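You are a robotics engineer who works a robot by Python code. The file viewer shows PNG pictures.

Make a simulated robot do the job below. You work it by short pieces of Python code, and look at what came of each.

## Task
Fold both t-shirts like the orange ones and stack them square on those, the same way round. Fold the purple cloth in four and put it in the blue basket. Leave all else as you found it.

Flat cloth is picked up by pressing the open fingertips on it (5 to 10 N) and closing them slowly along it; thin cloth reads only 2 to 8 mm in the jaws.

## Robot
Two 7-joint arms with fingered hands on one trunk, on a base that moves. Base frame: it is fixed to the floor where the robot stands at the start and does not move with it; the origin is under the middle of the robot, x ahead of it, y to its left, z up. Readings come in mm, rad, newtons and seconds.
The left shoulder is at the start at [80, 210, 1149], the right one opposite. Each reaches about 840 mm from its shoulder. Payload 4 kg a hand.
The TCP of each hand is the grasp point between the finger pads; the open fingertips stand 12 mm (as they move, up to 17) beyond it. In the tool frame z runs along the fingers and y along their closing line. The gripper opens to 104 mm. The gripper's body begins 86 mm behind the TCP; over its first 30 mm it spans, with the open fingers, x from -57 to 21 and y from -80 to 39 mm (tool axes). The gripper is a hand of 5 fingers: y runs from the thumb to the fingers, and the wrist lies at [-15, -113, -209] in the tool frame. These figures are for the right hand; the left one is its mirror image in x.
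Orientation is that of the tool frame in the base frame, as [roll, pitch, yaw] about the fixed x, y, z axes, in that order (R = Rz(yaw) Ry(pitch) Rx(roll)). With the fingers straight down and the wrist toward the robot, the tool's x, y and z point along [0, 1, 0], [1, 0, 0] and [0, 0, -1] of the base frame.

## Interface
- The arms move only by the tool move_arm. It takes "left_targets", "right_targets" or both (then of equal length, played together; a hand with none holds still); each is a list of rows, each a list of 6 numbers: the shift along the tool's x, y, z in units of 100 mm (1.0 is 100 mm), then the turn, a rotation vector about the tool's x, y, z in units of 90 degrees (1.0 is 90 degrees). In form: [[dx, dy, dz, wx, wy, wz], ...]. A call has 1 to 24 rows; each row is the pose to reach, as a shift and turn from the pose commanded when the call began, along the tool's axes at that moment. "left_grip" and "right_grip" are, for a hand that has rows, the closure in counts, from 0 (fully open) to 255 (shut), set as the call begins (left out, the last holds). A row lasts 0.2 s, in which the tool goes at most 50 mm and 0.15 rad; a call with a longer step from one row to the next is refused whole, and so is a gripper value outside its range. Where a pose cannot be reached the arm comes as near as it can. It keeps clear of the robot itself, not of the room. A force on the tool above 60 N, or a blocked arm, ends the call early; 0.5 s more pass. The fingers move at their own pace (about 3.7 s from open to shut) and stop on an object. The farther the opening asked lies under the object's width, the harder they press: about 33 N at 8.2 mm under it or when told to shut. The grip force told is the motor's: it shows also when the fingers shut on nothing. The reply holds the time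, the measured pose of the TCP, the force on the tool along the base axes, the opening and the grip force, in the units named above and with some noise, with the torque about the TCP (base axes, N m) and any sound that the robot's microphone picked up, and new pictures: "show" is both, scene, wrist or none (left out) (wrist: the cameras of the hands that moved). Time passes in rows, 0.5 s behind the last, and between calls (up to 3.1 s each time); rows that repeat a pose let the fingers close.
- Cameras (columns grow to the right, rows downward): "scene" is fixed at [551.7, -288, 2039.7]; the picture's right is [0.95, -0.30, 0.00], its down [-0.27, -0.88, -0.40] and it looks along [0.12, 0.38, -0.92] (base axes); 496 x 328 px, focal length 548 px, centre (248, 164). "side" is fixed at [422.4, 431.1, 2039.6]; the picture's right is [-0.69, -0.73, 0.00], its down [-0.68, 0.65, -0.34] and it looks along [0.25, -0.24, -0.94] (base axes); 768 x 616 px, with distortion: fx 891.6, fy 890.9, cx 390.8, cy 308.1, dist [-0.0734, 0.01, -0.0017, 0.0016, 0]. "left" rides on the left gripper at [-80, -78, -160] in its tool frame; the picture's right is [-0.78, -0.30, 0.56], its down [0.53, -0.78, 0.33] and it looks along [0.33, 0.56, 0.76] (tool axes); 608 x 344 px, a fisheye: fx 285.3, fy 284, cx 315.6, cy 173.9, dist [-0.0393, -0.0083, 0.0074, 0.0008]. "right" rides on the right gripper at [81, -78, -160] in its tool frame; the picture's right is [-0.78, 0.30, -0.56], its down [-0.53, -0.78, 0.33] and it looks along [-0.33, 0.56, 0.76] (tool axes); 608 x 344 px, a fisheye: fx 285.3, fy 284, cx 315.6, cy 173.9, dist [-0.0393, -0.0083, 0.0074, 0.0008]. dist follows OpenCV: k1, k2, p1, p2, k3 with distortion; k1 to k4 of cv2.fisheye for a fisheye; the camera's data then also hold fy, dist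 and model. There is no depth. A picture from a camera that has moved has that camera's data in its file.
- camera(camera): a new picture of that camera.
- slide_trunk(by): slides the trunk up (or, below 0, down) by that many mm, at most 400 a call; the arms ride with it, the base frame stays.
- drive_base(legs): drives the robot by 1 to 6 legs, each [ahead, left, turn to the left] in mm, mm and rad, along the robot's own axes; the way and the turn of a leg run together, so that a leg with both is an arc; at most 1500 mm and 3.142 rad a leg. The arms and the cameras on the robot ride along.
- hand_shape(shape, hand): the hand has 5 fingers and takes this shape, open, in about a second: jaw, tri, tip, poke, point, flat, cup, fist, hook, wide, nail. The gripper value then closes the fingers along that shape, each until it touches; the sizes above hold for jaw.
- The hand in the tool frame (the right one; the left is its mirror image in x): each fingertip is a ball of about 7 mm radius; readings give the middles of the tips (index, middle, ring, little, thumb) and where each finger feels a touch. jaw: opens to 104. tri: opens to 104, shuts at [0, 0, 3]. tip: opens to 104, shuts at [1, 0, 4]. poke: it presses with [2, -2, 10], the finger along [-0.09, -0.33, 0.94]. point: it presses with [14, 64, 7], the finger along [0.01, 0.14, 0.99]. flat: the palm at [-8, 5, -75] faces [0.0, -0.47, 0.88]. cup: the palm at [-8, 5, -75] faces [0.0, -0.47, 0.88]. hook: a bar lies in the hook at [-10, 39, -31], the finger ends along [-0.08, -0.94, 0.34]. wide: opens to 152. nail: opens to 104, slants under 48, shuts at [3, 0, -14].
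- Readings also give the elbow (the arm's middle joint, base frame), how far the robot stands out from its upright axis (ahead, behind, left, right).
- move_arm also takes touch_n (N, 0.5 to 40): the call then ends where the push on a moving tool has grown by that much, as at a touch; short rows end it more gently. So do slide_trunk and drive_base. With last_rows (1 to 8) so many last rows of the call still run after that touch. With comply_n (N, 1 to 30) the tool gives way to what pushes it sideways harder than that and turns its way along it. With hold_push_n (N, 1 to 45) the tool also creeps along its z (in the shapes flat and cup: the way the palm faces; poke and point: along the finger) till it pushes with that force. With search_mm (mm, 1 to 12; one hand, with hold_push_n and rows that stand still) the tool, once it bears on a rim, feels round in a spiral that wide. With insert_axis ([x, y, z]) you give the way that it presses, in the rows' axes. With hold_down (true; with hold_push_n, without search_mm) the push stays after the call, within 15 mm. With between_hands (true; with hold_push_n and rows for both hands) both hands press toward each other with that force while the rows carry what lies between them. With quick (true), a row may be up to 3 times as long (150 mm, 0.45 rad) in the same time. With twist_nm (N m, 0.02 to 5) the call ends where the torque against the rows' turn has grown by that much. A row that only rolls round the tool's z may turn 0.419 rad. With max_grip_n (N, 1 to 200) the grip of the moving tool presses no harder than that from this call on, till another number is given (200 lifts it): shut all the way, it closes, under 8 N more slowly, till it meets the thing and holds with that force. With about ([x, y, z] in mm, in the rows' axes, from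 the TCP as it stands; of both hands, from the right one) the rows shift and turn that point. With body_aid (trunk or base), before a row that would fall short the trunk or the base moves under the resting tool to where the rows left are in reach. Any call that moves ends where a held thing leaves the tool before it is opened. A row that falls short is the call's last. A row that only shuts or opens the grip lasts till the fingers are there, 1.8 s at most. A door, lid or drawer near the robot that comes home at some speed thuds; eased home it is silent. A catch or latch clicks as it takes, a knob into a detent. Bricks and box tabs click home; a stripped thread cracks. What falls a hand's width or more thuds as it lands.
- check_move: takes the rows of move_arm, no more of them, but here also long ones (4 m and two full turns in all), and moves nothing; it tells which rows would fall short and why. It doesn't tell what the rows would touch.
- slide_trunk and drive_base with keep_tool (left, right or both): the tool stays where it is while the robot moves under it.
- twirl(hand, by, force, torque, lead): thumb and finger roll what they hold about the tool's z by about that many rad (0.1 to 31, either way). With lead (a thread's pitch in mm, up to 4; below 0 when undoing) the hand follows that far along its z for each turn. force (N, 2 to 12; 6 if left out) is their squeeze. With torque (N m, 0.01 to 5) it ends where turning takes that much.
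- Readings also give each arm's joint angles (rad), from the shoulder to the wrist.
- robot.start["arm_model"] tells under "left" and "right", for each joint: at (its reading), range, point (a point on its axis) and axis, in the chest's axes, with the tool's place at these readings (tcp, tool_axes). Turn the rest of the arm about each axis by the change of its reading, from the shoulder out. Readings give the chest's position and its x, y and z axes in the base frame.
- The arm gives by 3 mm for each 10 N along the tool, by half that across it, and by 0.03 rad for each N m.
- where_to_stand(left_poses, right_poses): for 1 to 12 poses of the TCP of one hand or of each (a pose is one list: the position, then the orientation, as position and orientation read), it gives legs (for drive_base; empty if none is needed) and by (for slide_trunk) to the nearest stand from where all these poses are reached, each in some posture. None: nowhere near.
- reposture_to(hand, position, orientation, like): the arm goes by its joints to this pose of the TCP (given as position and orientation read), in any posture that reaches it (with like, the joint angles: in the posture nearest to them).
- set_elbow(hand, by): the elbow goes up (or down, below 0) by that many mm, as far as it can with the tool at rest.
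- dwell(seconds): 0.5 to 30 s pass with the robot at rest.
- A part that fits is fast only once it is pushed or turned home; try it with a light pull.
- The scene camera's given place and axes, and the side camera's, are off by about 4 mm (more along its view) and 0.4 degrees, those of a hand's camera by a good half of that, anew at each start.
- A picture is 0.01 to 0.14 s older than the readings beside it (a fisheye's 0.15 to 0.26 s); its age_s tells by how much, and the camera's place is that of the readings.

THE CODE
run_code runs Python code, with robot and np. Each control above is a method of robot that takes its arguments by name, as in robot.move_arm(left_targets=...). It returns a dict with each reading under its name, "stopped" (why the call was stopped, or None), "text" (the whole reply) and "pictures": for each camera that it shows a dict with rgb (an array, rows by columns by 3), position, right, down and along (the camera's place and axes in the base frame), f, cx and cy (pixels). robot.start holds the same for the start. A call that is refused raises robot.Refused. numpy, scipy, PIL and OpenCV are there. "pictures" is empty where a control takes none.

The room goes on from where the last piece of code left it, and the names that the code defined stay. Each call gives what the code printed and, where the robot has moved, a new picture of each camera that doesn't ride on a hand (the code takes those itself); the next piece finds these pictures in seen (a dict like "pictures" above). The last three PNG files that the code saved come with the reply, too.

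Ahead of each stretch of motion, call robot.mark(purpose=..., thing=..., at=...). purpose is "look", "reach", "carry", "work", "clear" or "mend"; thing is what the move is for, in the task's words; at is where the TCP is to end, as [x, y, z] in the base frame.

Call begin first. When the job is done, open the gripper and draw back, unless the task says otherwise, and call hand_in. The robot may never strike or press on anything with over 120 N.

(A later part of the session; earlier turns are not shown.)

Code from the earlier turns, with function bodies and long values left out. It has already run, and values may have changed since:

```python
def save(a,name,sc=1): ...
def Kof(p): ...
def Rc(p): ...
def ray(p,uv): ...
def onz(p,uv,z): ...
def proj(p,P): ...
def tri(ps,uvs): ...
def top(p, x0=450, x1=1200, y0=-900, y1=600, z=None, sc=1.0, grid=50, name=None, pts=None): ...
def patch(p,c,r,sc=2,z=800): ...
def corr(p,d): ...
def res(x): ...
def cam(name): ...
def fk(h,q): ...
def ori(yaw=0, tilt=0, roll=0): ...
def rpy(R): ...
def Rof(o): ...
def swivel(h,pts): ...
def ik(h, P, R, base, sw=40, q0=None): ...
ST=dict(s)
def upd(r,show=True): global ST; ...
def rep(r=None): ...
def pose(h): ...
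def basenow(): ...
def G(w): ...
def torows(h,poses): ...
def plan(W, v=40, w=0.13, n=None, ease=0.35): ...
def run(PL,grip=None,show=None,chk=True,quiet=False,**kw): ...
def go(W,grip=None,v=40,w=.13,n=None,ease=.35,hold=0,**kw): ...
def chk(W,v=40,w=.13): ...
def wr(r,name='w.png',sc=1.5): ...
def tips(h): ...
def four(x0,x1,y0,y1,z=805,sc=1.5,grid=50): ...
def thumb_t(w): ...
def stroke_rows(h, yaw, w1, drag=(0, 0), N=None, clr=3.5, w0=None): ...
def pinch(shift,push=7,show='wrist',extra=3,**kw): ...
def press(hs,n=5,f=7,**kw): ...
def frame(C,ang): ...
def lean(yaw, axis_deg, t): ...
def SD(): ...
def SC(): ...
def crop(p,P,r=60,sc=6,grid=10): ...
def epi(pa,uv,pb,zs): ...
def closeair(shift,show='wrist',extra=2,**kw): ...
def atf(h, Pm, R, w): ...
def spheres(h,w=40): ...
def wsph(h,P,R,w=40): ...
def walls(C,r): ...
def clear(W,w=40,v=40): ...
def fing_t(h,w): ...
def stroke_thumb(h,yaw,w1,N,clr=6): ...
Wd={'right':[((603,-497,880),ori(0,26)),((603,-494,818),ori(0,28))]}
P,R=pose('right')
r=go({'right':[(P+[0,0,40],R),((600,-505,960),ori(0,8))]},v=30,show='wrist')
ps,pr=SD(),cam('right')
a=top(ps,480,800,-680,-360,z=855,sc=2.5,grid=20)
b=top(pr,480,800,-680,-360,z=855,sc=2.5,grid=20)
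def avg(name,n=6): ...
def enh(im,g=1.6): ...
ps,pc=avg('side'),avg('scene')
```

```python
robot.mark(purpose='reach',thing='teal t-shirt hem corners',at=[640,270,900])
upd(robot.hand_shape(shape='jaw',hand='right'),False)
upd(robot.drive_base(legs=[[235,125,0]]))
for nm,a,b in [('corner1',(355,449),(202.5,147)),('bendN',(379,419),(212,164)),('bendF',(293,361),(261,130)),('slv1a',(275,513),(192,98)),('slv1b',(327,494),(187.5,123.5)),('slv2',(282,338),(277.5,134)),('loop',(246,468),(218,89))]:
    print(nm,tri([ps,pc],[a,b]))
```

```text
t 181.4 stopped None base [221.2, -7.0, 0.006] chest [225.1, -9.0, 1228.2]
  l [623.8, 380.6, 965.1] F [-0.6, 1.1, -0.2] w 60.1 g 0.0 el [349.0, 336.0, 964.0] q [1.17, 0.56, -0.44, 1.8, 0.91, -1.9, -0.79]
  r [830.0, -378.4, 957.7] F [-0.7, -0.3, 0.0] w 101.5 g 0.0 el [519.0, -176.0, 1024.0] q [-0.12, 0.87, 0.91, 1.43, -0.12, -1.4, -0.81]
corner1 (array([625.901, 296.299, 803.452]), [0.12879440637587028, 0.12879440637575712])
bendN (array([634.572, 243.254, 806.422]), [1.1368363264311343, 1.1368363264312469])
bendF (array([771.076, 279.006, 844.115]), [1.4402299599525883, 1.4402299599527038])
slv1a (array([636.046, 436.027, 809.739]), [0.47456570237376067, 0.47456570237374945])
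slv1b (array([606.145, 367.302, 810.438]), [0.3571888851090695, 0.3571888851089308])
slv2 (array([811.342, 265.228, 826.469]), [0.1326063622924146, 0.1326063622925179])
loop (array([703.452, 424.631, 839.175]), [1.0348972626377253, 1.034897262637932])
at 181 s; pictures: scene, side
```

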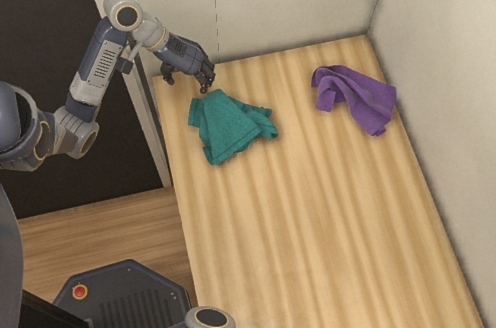

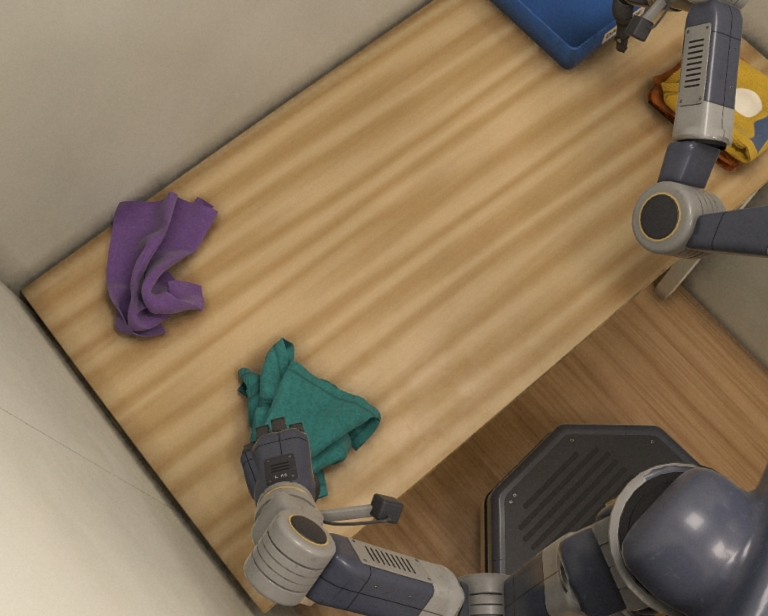

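```python
Wd={'right':[((760,-100,940),ori(35,5)),((690,130,890),ori(70,15))]}
clear(Wd,60);chk(Wd)
r=go(Wd,grip={'right':40},v=45)
pl,pr=avg('left',4),avg('right',4)
save(enh(np.hstack([crop(pl,[690,290,820],110,4),crop(pr,[690,290,820],110,4)]),1.5),'t1.png')
```

```text
hand-hand [604, 579, 551, 521, 488, 454, 421, 390, 349, 306, 266, 230, 200, 176] walls b/l/r [224.  40. 223.]
14 every row is in reach
right fingertips at the last pose, as now bent (base frame): [[704.0, 186.0, 902.0], [720.0, 181.0, 901.0], [735.0, 175.0, 905.0], [746.0, 160.0, 920.0], [671.0, 77.0, 872.0]]
t 184.9 stopped None base [221.1, -7.0, 0.006] chest [224.4, -7.6, 1228.0]
  l [623.7, 381.2, 964.7] F [0.3, 0.5, 0.3] w 60.1 g 0.0 el [349.0, 336.0, 964.0] q [1.17, 0.56, -0.44, 1.8, 0.91, -1.9, -0.79]
  r [690.0, 129.8, 889.5] F [-1.6, 0.2, -0.6] w 38.9 g 0.0 el [370.0, -94.0, 963.0] q [-0.98, 0.54, 0.71, 1.44, 0.38, -1.31, -0.97]
   {"right joints allow a turn about the tool's z of": [3.665, -2.443]}
at 185 s; pictures: scene, side, t1.png
```

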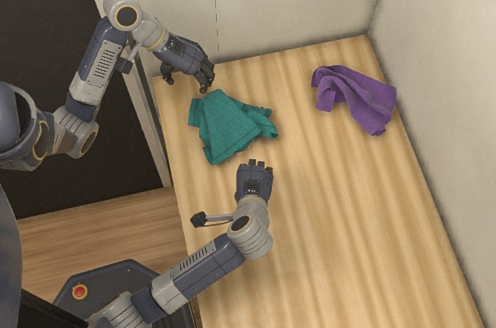

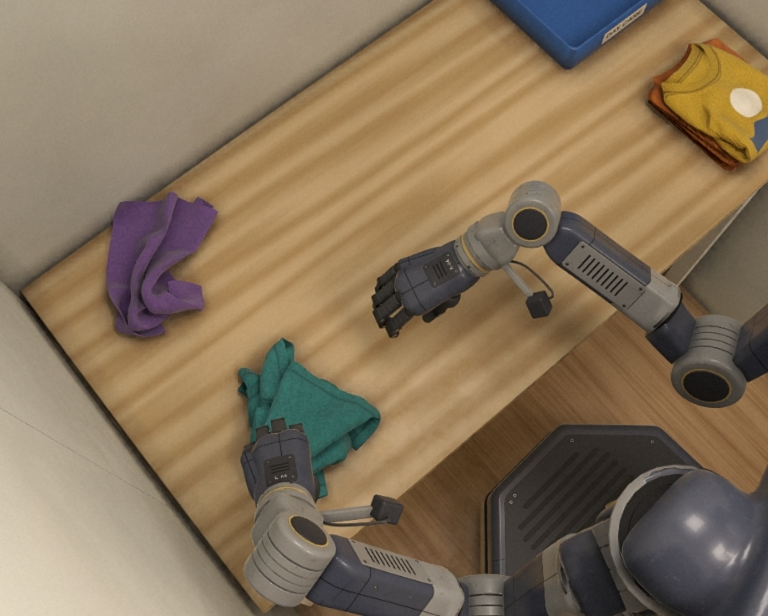

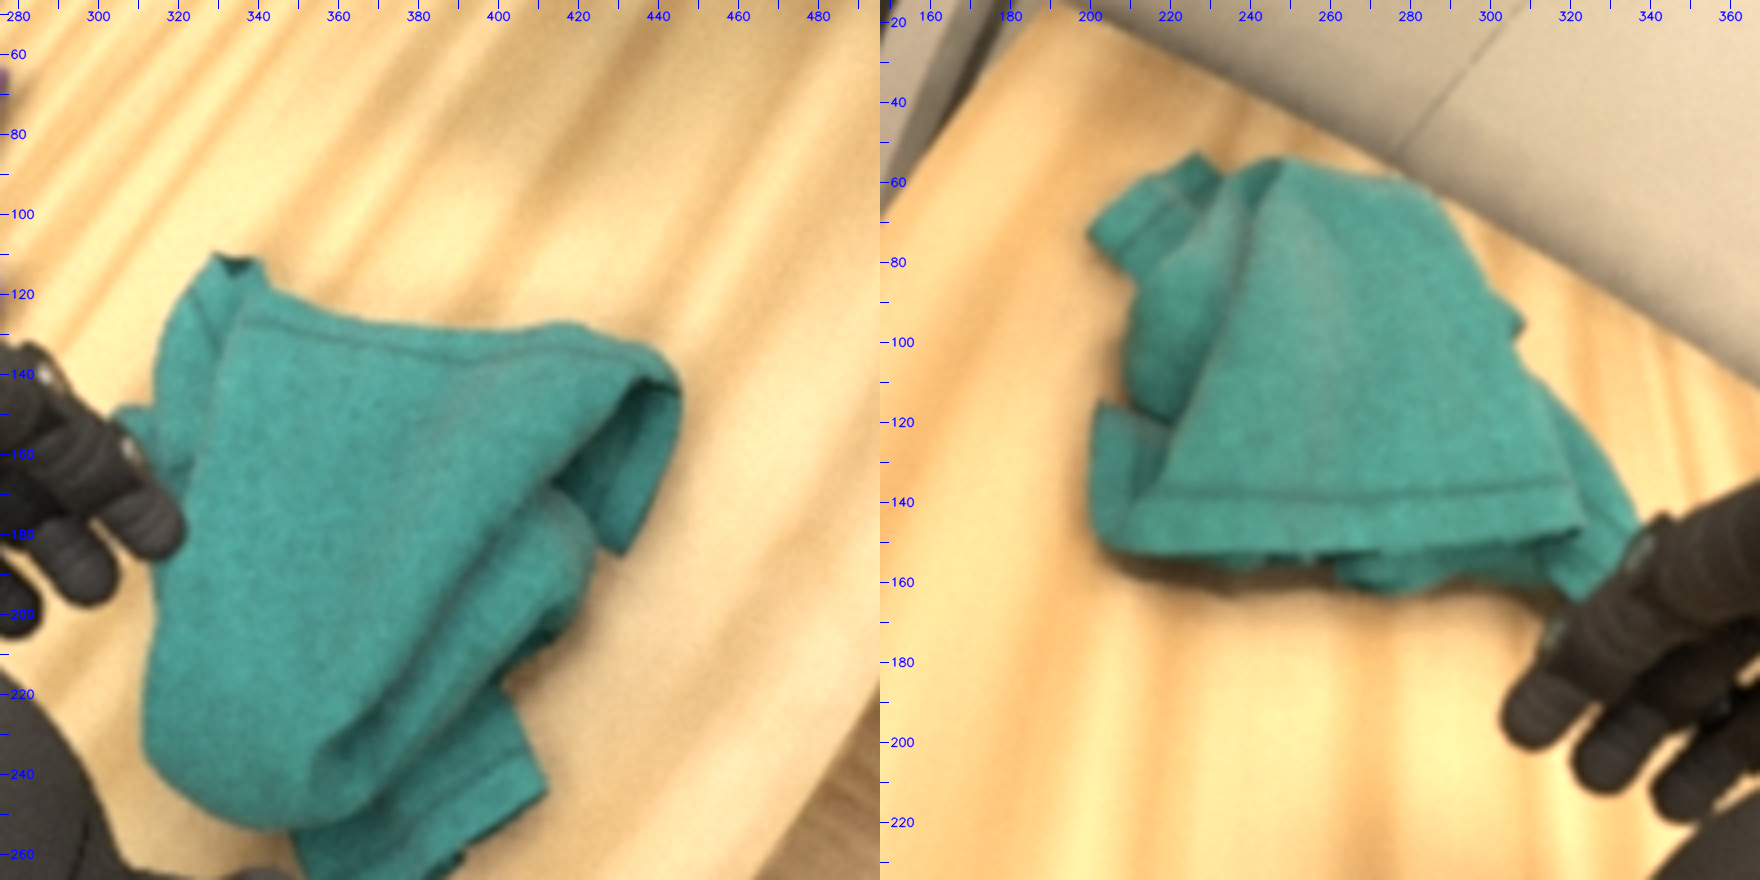

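```python
ims=[top(p,590,710,215,345,z=804,sc=4.5,grid=10) for p in (pl,pr,ps)]
save(enh(np.hstack(ims),1.4),'t1.png')
ims=[top(p,590,710,215,345,z=830,sc=4.5,grid=10) for p in (pl,pr,ps)]
save(enh(np.hstack(ims),1.4),'t2.png')
```

```text
at 185 s; pictures: t1.png, t2.png
```

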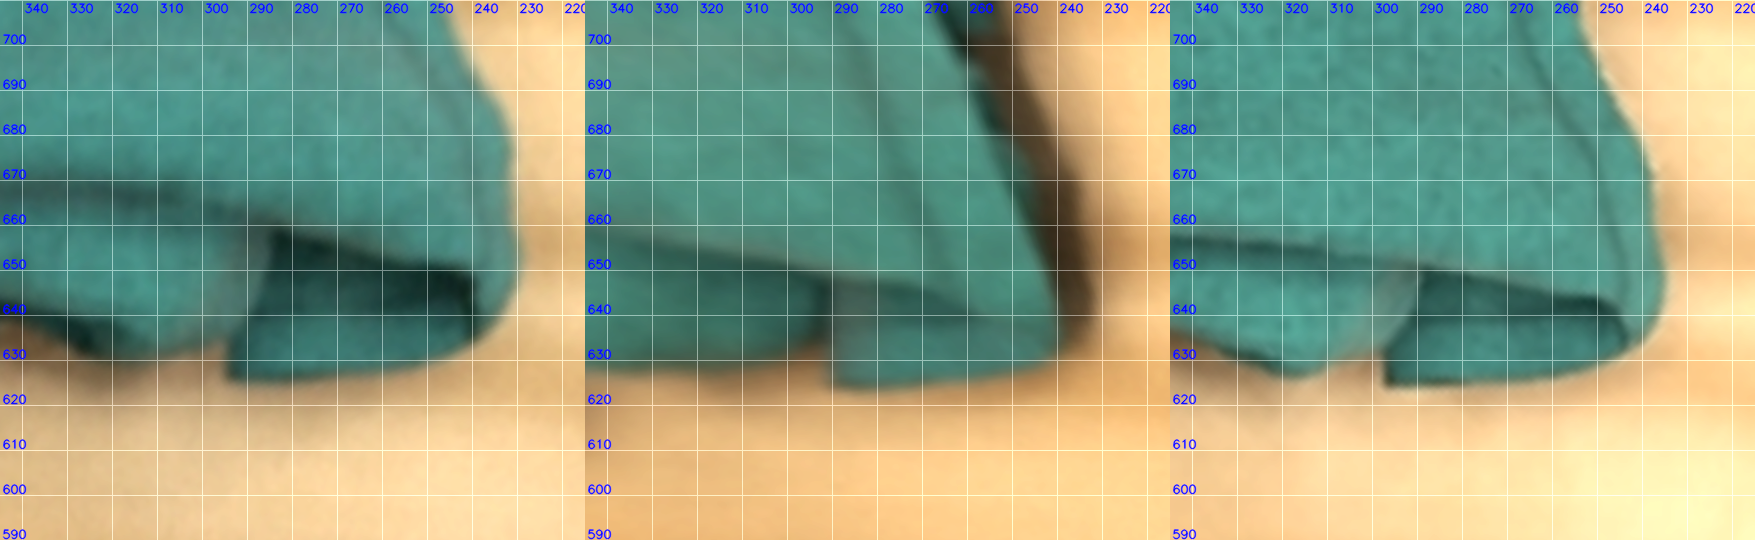

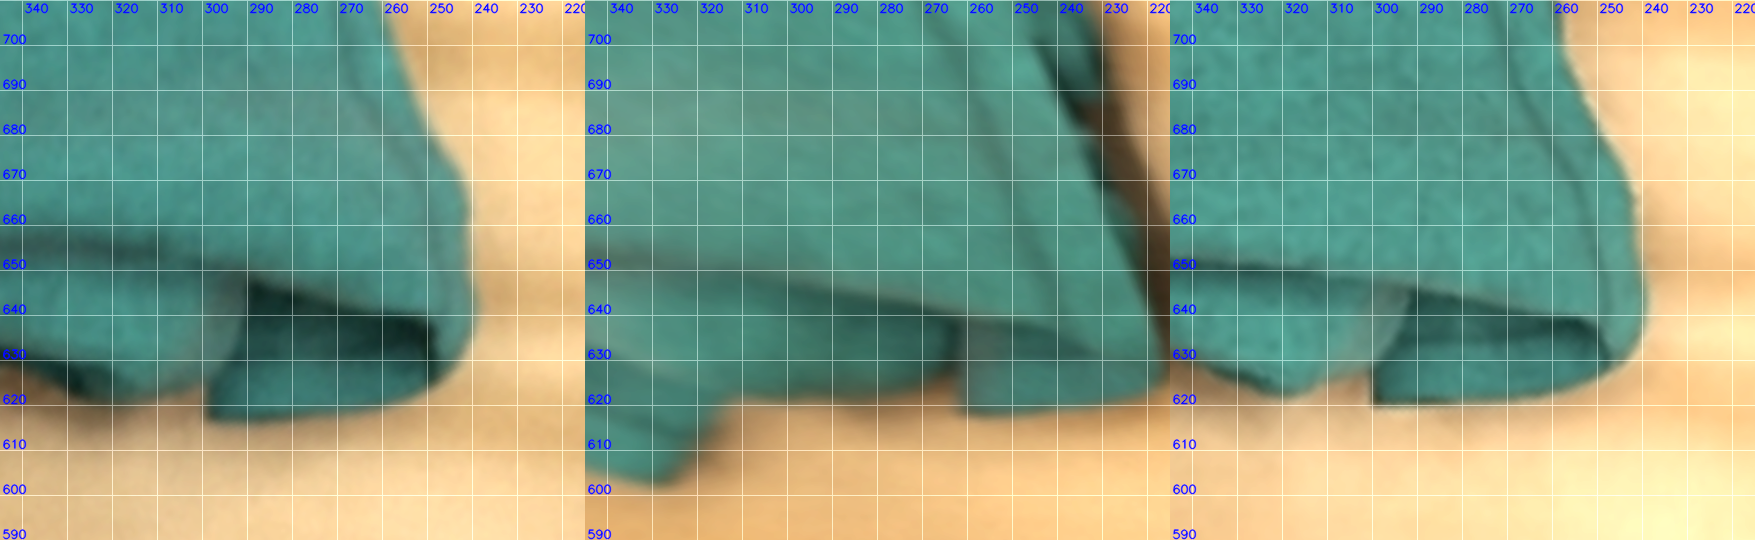

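```python
upd(robot.hand_shape(shape='tip',hand='right'));print(ST['right_fingertips'])
Wd={'right':[((645,245,880),ori(86,4)),((631,270,845),ori(90,0))],'left':[((690,385,975),ori(-45)),((760,385,985),ori(-60))]}
clear(Wd,40);chk(Wd)
```

```text
t 185.8 stopped None base [221.1, -7.0, 0.006] chest [224.3, -7.6, 1228.0]
  l [623.7, 381.1, 964.8] F [0.3, 0.5, 0.3] w 60.1 g 0.0 el [349.0, 336.0, 964.0] q [1.17, 0.56, -0.44, 1.8, 0.91, -1.9, -0.79]
  r [690.0, 129.7, 889.6] F [-1.6, 0.3, -0.6] w 93.6 g 0.1 el [369.0, -94.0, 963.0] q [-0.98, 0.54, 0.71, 1.44, 0.38, -1.31, -0.97]
[[0.6, 58.4, 2.1], [-8.5, -4.1, -45.4], [-24.8, -8.3, -49.9], [-36.9, -9.1, -56.6], [1.1, -59.2, 1.5]]
hand-hand [150, 112, 84, 70, 81, 102] walls b/l/r [325. -11. 605.]
6 every row is in reach
left fingertips at the last pose, as now bent (base frame): [[775.0, 349.0, 981.0], [788.0, 358.0, 981.0], [802.0, 365.0, 985.0], [817.0, 371.0, 997.0], [741.0, 417.0, 982.0]]
right fingertips at the last pose, as now bent (base frame): [[631.0, 328.0, 843.0], [640.0, 266.0, 890.0], [656.0, 262.0, 896.0], [668.0, 261.0, 903.0], [631.0, 211.0, 843.0]]
at 186 s; pictures: scene, side
```

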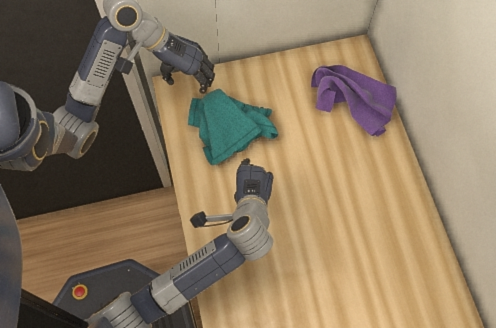

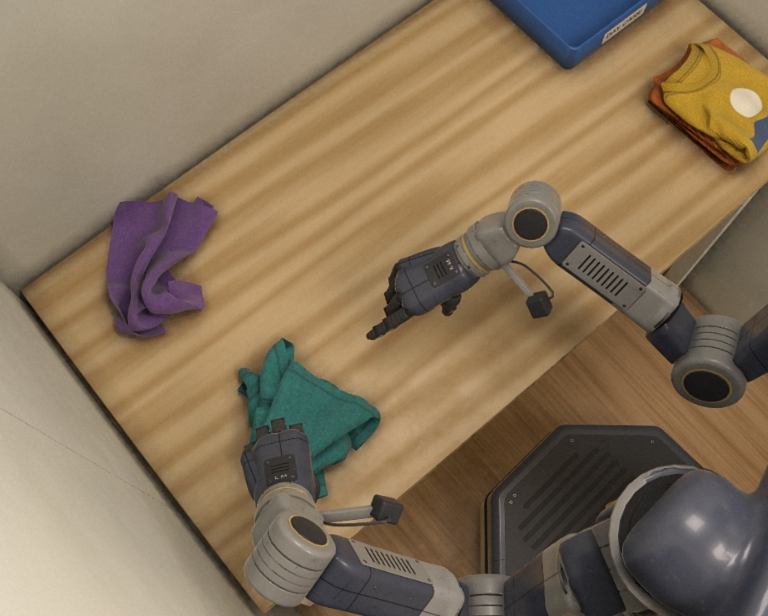

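```python
Wd={'right':[((640,245,880),ori(86,4)),((630,269,845),ori(90,0)),((630,270,822),ori(90,0))]}
clear(Wd,30);chk(Wd)
r=go(Wd,grip={'right':28},v=14,show='wrist');print(ST['right_fingertips'],tips('right')[[0,4]])
pl,pr=cam('left'),cam('right')
save(enh(np.hstack([crop(pl,[630,270,810],60,6),crop(pr,[630,270,810],90,4)]),1.5),'t1.png')
```

```text
hand-hand [153, 112, 76, 54, 63] walls b/l/r [406.  40. 608.]
5 every row is in reach
right fingertips at the last pose, as now bent (base frame): [[630.0, 328.0, 820.0], [639.0, 266.0, 867.0], [655.0, 262.0, 873.0], [667.0, 261.0, 880.0], [630.0, 211.0, 820.0]]
t 189.4 stopped None base [221.1, -7.0, 0.006] chest [224.4, -7.1, 1227.9]
  l [623.7, 381.1, 964.8] F [0.2, 0.5, 0.4] w 60.1 g 0.1 el [349.0, 336.0, 964.0] q [1.17, 0.56, -0.44, 1.8, 0.91, -1.9, -0.79]
  r [629.9, 270.0, 822.5] F [-1.7, -0.5, 1.9] w 29.5 g 0.0 el [408.0, -30.0, 1019.0] q [-1.01, 0.86, 0.49, 0.76, 0.17, -1.17, -1.0]
   {"right joints allow a turn about the tool's z of": [1.92, -0.524]}
[[-0.8, 20.7, 4.0], [-8.6, -4.2, -47.1], [-25.4, -7.8, -54.8], [-35.8, -8.0, -60.1], [-1.3, -22.4, 2.9]] [[630.639 290.703 818.503]
 [631.215 247.603 819.582]]
at 189 s; pictures: scene, side, t1.png
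```

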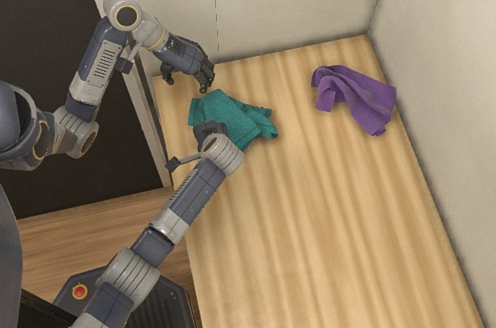

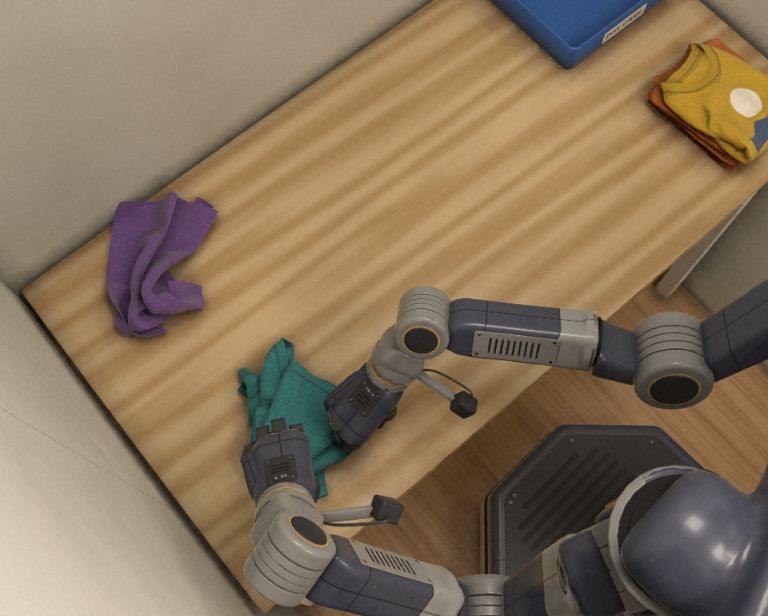

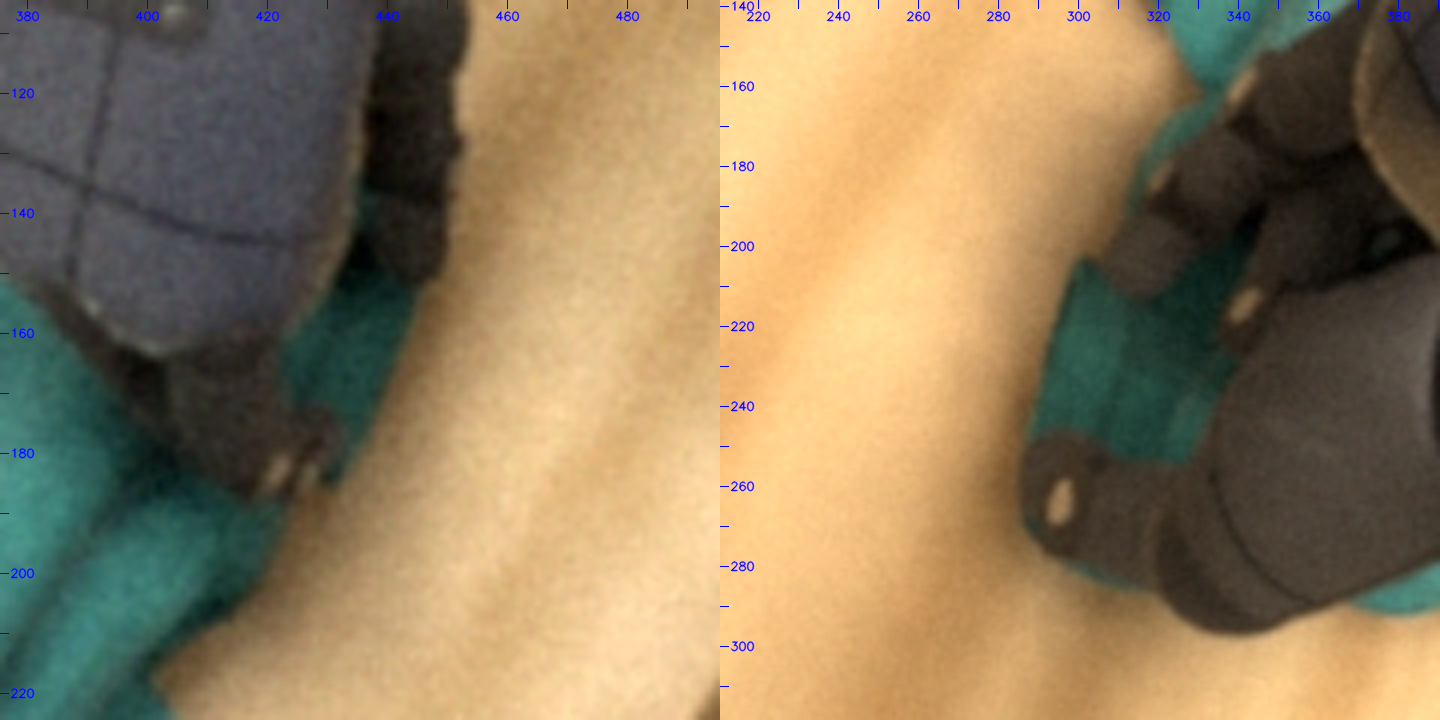

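```python
r=go({'right':[((632,268,816),ori(90))]},n=5,hold_push_n=7)
r=pinch({'right':.7},push=7,max_grip_n=16);a=r['pictures']['right']['rgb'];print(ST['right_fingertips'])
robot.mark(purpose='work',thing='teal t-shirt: draw out by a hem corner',at=[680,170,1080])
P,R=pose('right')
Wd={'right':[(P+[-10,-12,25],R),((610,205,900),ori(85))]}
clear(Wd,10)
r=go(Wd,v=25,show='wrist');save(np.hstack([a,r['pictures']['right']['rgb']]),'w.png',1.5);print(ST['right_fingertips'])
```

```text
t 190.9 stopped None base [221.1, -7.0, 0.006] chest [223.7, -7.3, 1228.0]
  l [623.4, 381.0, 964.9] F [0.3, 0.5, 0.4] w 60.1 g 0.0 el [349.0, 336.0, 964.0] q [1.17, 0.56, -0.44, 1.8, 0.91, -1.9, -0.79]
  r [632.0, 268.3, 812.3] F [-2.8, 1.4, 5.2] w 29.9 g 0.0 el [409.0, -33.0, 1018.0] q [-1.0, 0.85, 0.49, 0.73, 0.18, -1.14, -1.02]
   {"right joints allow a turn about the tool's z of": [1.92, -0.524]}
t 193.3 stopped None base [221.1, -7.0, 0.006] chest [224.1, -7.3, 1227.9]
  l [623.7, 381.0, 964.9] F [0.0, 1.1, -0.6] w 60.1 g 0.1 el [349.0, 336.0, 964.0] q [1.17, 0.56, -0.44, 1.8, 0.91, -1.9, -0.79]
  r [632.9, 280.9, 813.1] F [-0.5, -1.4, 4.8] w 0.0 g 16.3 el [414.0, -26.0, 1026.0] q [-1.0, 0.89, 0.48, 0.66, 0.16, -1.1, -1.0]
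   {"right joints allow a turn about the tool's z of": [1.745, -0.349]}
[[1.2, 4.8, 3.6], [-9.2, -4.0, -52.2], [-24.9, -7.4, -59.6], [-35.6, -7.1, -65.8], [-0.7, -9.2, 3.9]]
hand-hand [62, 82, 111] walls b/l/r [445.  40. 684.]
t 194.9 stopped None base [221.1, -7.0, 0.006] chest [224.3, -7.5, 1227.9]
  l [623.8, 381.1, 964.8] F [-0.1, 0.4, -0.3] w 60.1 g 0.1 el [349.0, 336.0, 964.0] q [1.17, 0.56, -0.44, 1.8, 0.91, -1.9, -0.79]
  r [609.1, 204.1, 898.0] F [-0.4, 0.3, -0.1] w 0.0 g 16.3 el [379.0, -57.0, 987.0] q [-1.08, 0.7, 0.49, 1.31, 0.17, -1.5, -0.83]
   {"right joints allow a turn about the tool's z of": [2.618, -1.396]}
[[1.2, 4.8, 3.6], [-9.3, -2.9, -57.6], [-25.0, -5.9, -66.1], [-37.1, -4.6, -69.9], [-1.5, -8.1, 4.2]]
at 195 s; pictures: scene, side, w.png
```

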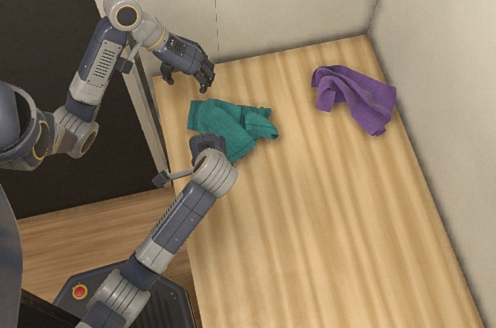

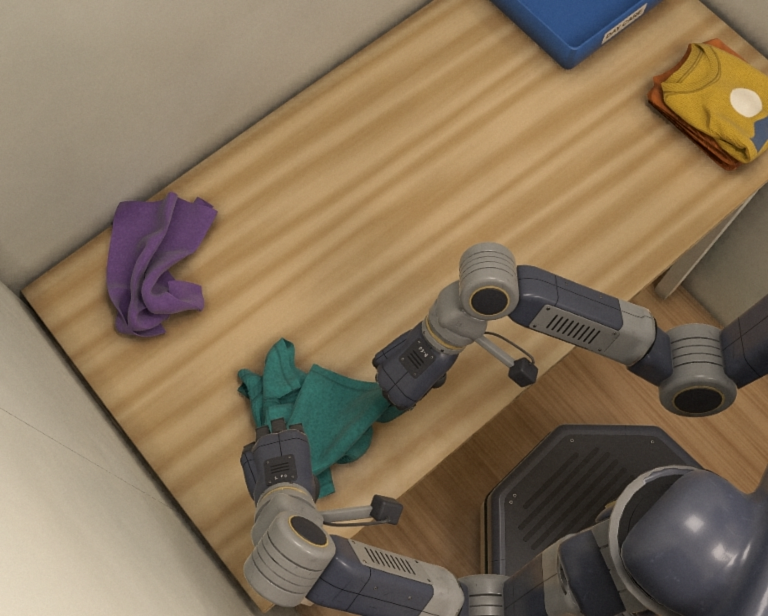

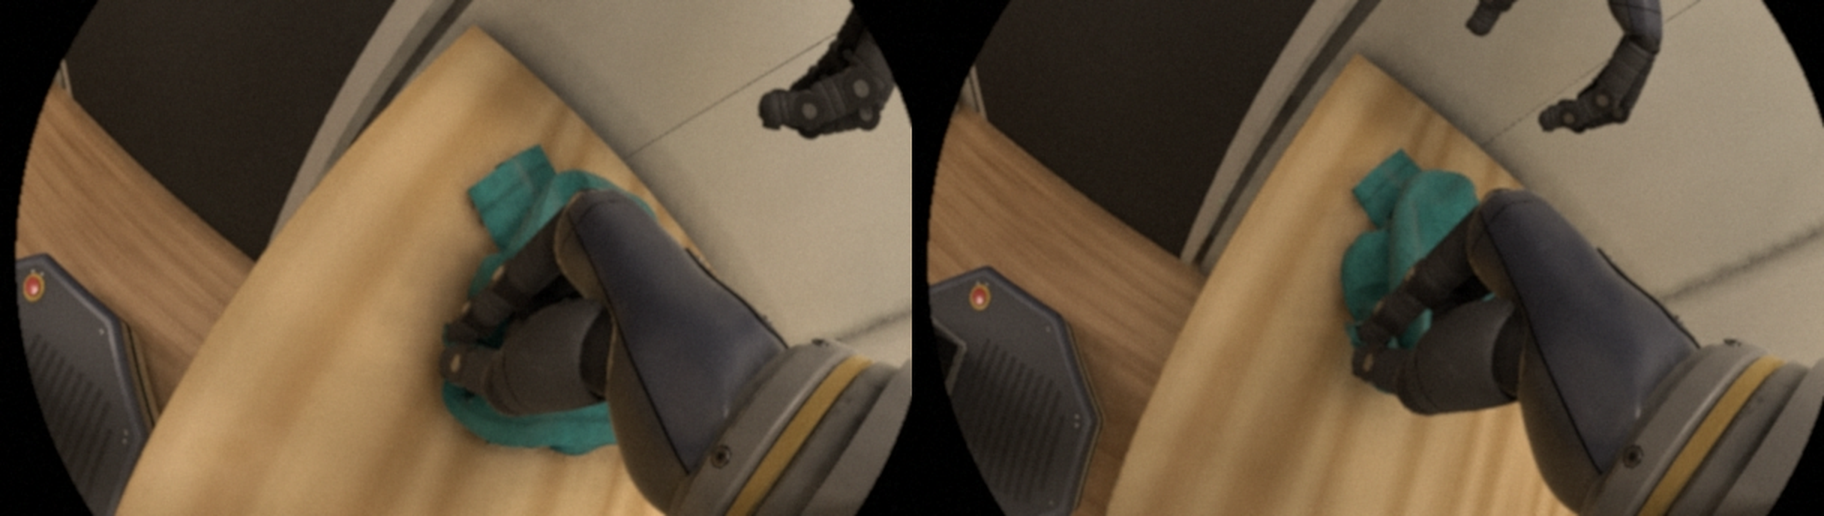

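```python
Wd={'right':[((590,160,960),ori(75)),((580,110,1020),ori(60))]}
clear(Wd,10);chk(Wd)
r=go(Wd,v=25)
ps,pc,pl,pr=avg('side',3),avg('scene',3),avg('left',3),cam('right')
Q=[660,260,860]
save(enh(np.hstack([crop(ps,Q,130,3),crop(pc,Q,65,6),crop(pl,Q,130,3)]),1.4),'t1.png')
```

```text
hand-hand [126, 146, 165, 177, 191] walls b/l/r [470.  40. 593.]
5 every row is in reach
right fingertips at the last pose, as now bent (base frame): [[581.0, 116.0, 1016.0], [586.0, 104.0, 1078.0], [598.0, 94.0, 1086.0], [609.0, 88.0, 1090.0], [576.0, 104.0, 1016.0]]
t 197.1 stopped None base [221.1, -7.0, 0.006] chest [224.1, -7.4, 1228.4]
  l [623.8, 381.2, 964.7] F [-0.4, -0.2, -1.0] w 60.1 g 0.1 el [349.0, 336.0, 964.0] q [1.17, 0.56, -0.44, 1.8, 0.91, -1.9, -0.79]
  r [579.4, 110.3, 1020.6] F [-1.3, 0.1, 0.0] w 0.0 g 16.7 el [364.0, -50.0, 988.0] q [-1.17, 0.7, 0.5, 1.88, -0.1, -1.9, -0.44]
   {"right joints allow a turn about the tool's z of": [2.793, -3.316]}
at 198 s; pictures: scene, side
```

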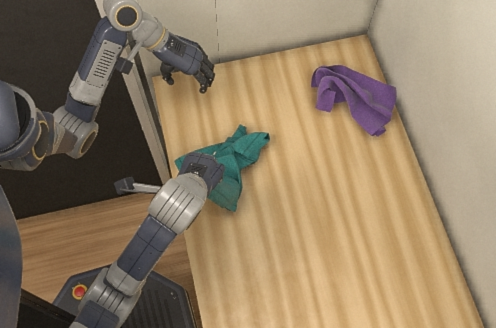

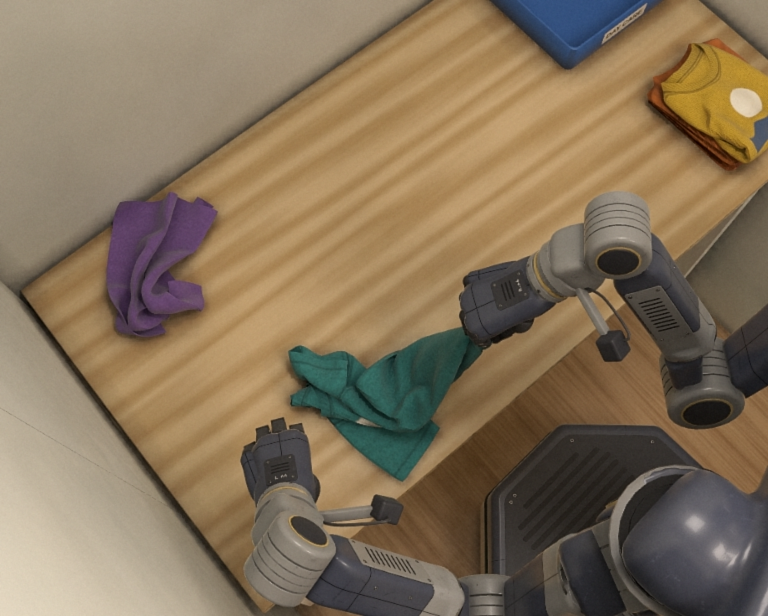

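View /workdir/runs/start0/t1.png

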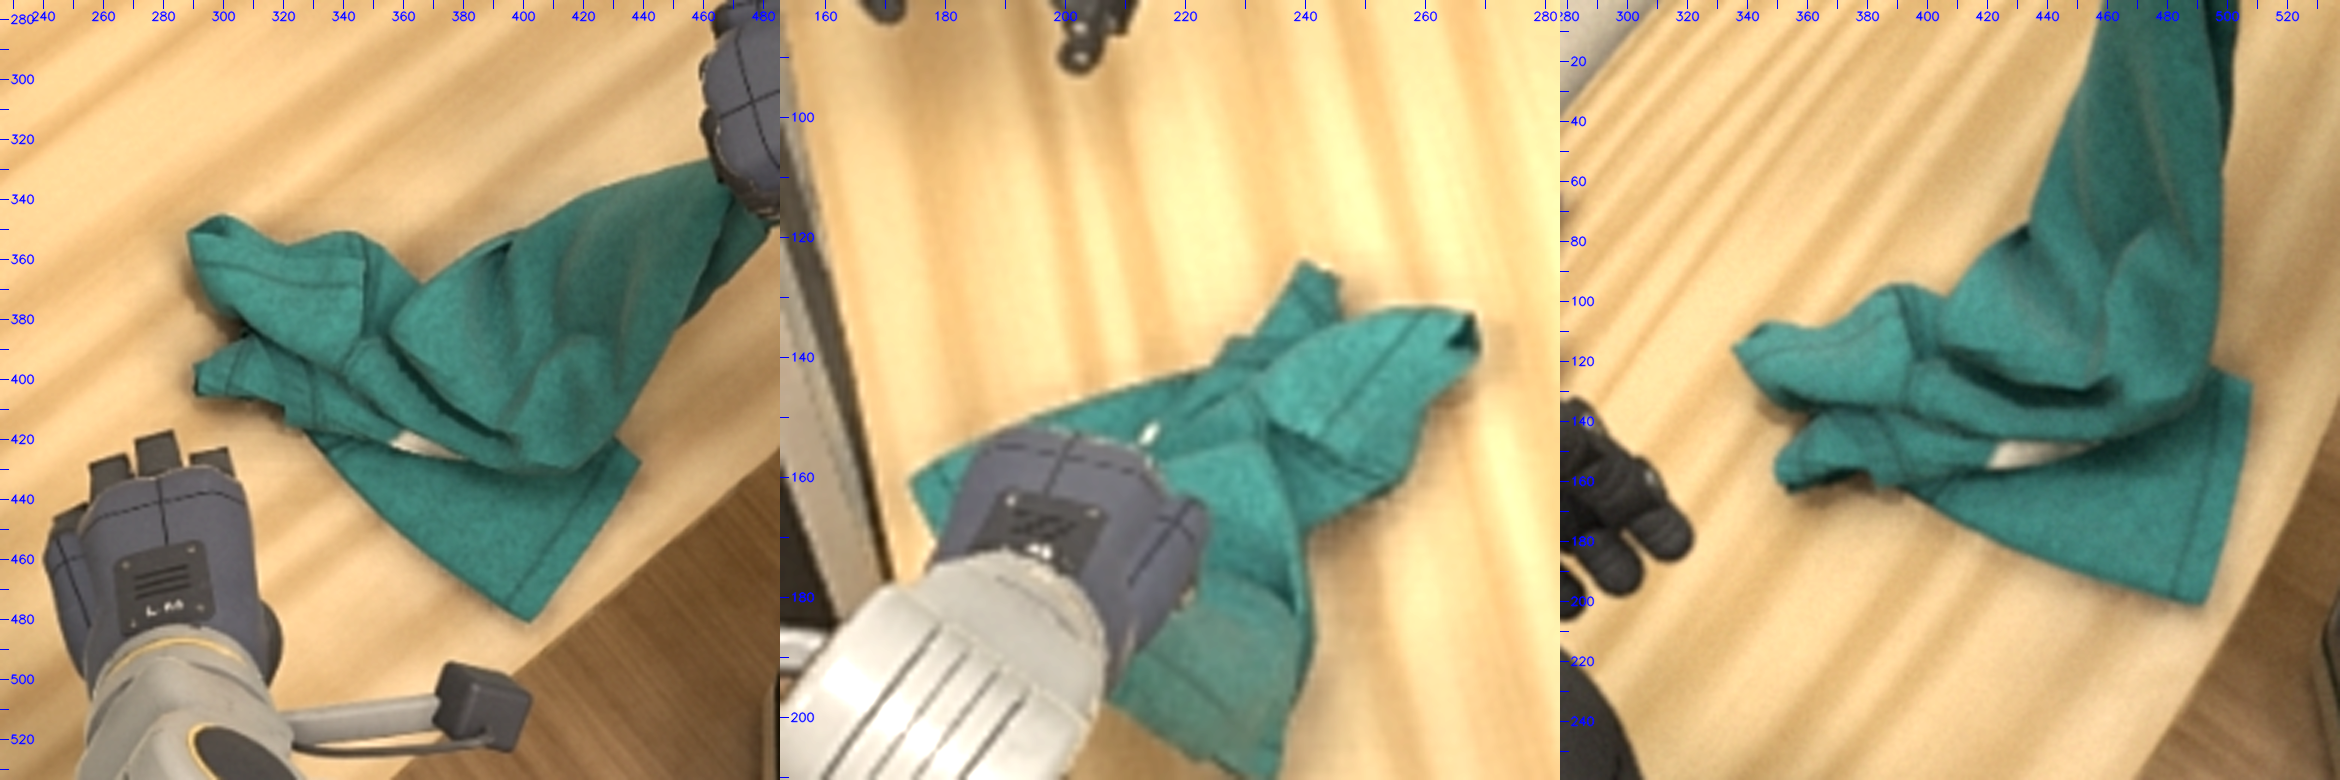

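```python
save(enh(np.hstack([crop(pc,[640,150,880],45,8),crop(pr,[640,150,880],120,3)]),1.4),'t1.png')
```

```text
at 198 s; pictures: t1.png
```

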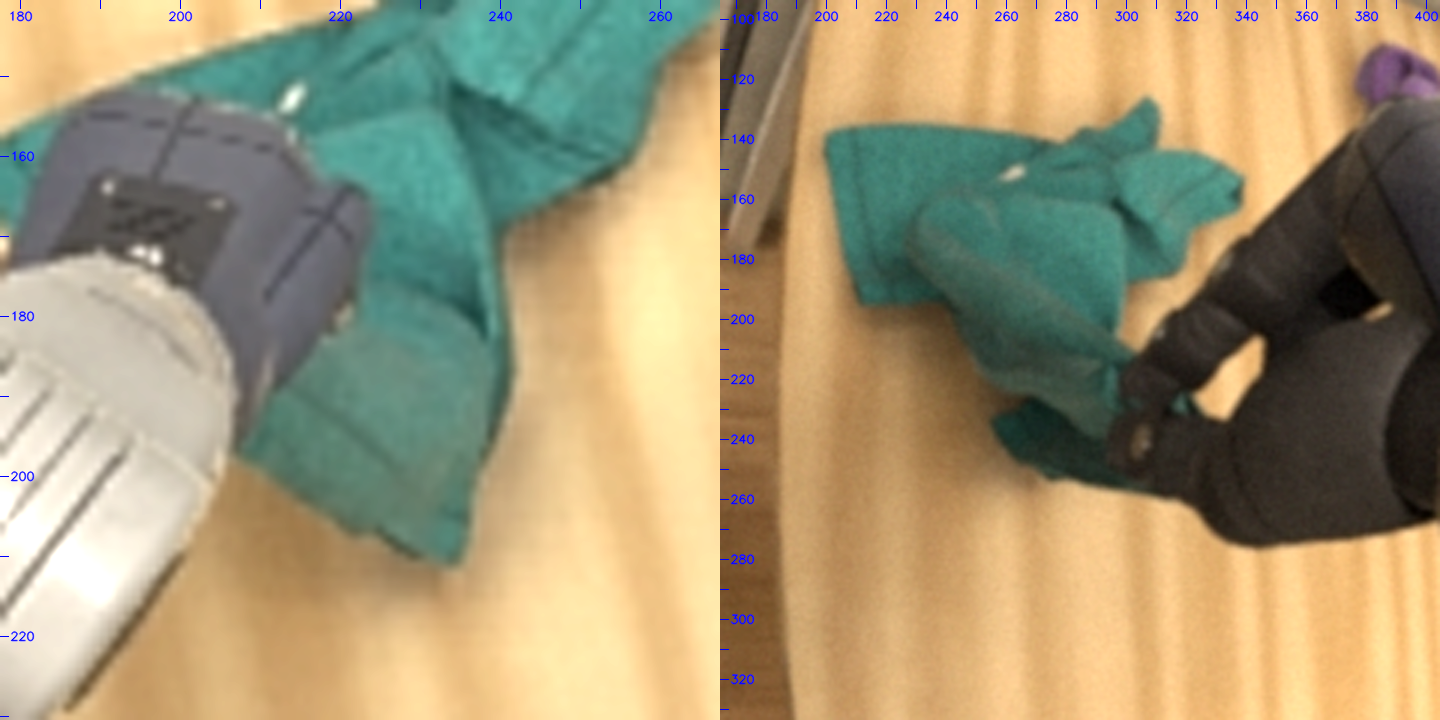

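```python
print(epi(pr,(256,235),ps,[802,830,860,890,920]))
print(epi(pr,(262,247),ps,[802,830,860,890,920]))
print(epi(pc,(234,211),pr,[802,830,860,890]),epi(pc,(234,211),ps,[802,830,860,890]))
save(enh(crop(ps,[600,120,900],60,8),1.8),'t1.png')
```

```text
[(802, [631.0, 135.0], [434.0, 370.0]), (830, [619.0, 132.0], [443.0, 369.0]), (860, [606.0, 128.0], [453.0, 367.0]), (890, [594.0, 124.0], [464.0, 366.0]), (920, [581.0, 119.0], [475.0, 364.0])]
[(802, [639.0, 118.0], [440.0, 358.0]), (830, [626.0, 115.0], [448.0, 358.0]), (860, [613.0, 112.0], [458.0, 357.0]), (890, [599.0, 110.0], [468.0, 356.0]), (920, [586.0, 107.0], [478.0, 355.0])]
[(802, [653.0, 113.0], [271.0, 250.0]), (830, [651.0, 104.0], [279.0, 254.0]), (860, [648.0, 94.0], [289.0, 260.0]), (890, [646.0, 84.0], [300.0, 266.0])] [(802, [653.0, 113.0], [435.0, 349.0]), (830, [651.0, 104.0], [442.0, 340.0]), (860, [648.0, 94.0], [449.0, 330.0]), (890, [646.0, 84.0], [457.0, 320.0])]
at 198 s; pictures: t1.png
```

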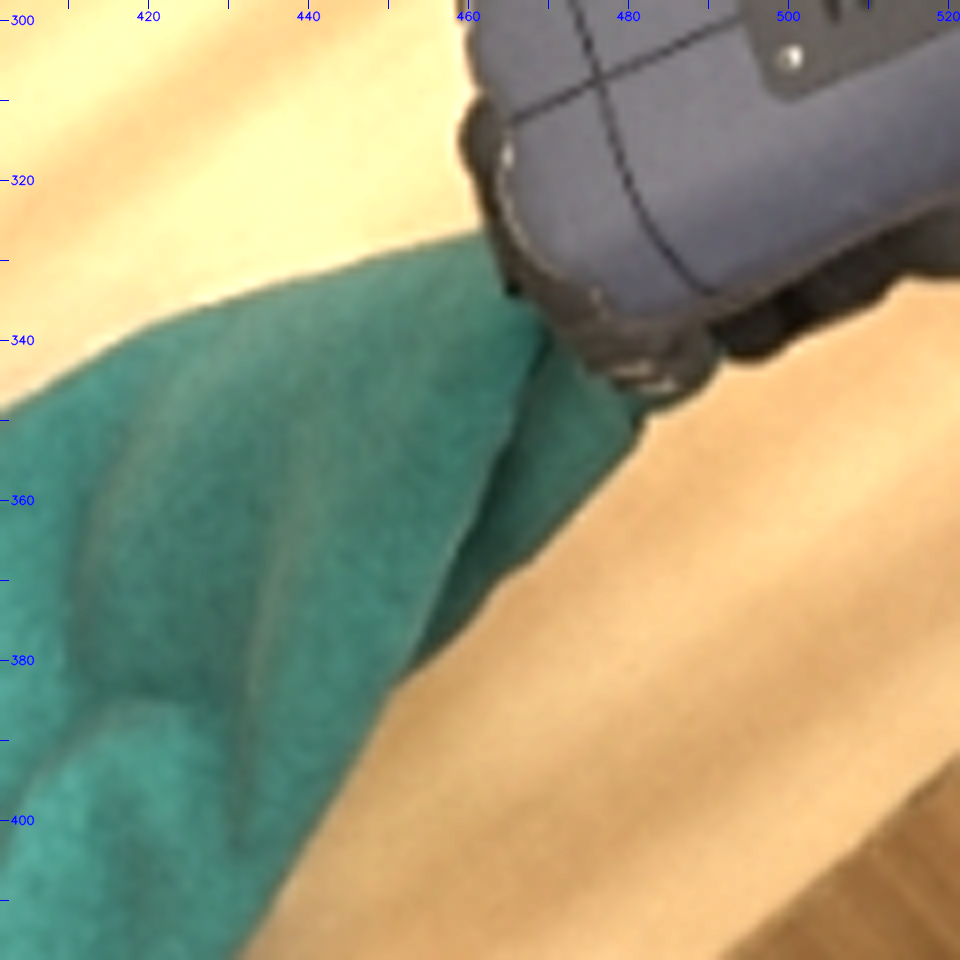

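```python
Wd={'right':[((690,100,1025),ori(55)),((800,85,955),ori(50,5)),((875,70,880),ori(50,10))]}
clear(Wd,10);chk(Wd)
r=go(Wd,v=28)
ps,pc,pl,pr=avg('side',3),avg('scene',3),avg('left',3),cam('right')
Q=[700,180,820]
save(enh(np.hstack([crop(ps,Q,150,3),crop(pl,Q,150,3)]),1.4),'t1.png')
save(enh(np.hstack([crop(pc,Q,75,6),crop(pr,Q,150,3)]),1.4),'t2.png')
```

```text
hand-hand [202, 207, 215, 230, 245, 265, 270, 280, 290, 298] walls b/l/r [200.  39. 551.]
10 every row is in reach
right fingertips at the last pose, as now bent (base frame): [[878.0, 77.0, 878.0], [874.0, 56.0, 937.0], [884.0, 43.0, 945.0], [893.0, 35.0, 949.0], [872.0, 65.0, 876.0]]
t 201.2 stopped None base [221.1, -7.0, 0.006] chest [224.9, -7.6, 1227.6]
  l [623.6, 381.3, 964.8] F [-1.2, 1.1, -0.6] w 60.1 g 0.1 el [349.0, 336.0, 964.0] q [1.17, 0.56, -0.44, 1.8, 0.91, -1.9, -0.79]
  r [876.1, 71.7, 880.4] F [-1.8, 0.0, 0.5] w 0.0 g 16.5 el [492.0, -83.0, 1038.0] q [-0.57, 0.94, 0.65, 0.79, 0.11, -1.03, -0.9]
   {"right joints allow a turn about the tool's z of": [1.745, -0.524]}
at 203 s; pictures: scene, side, t1.png, t2.png
```

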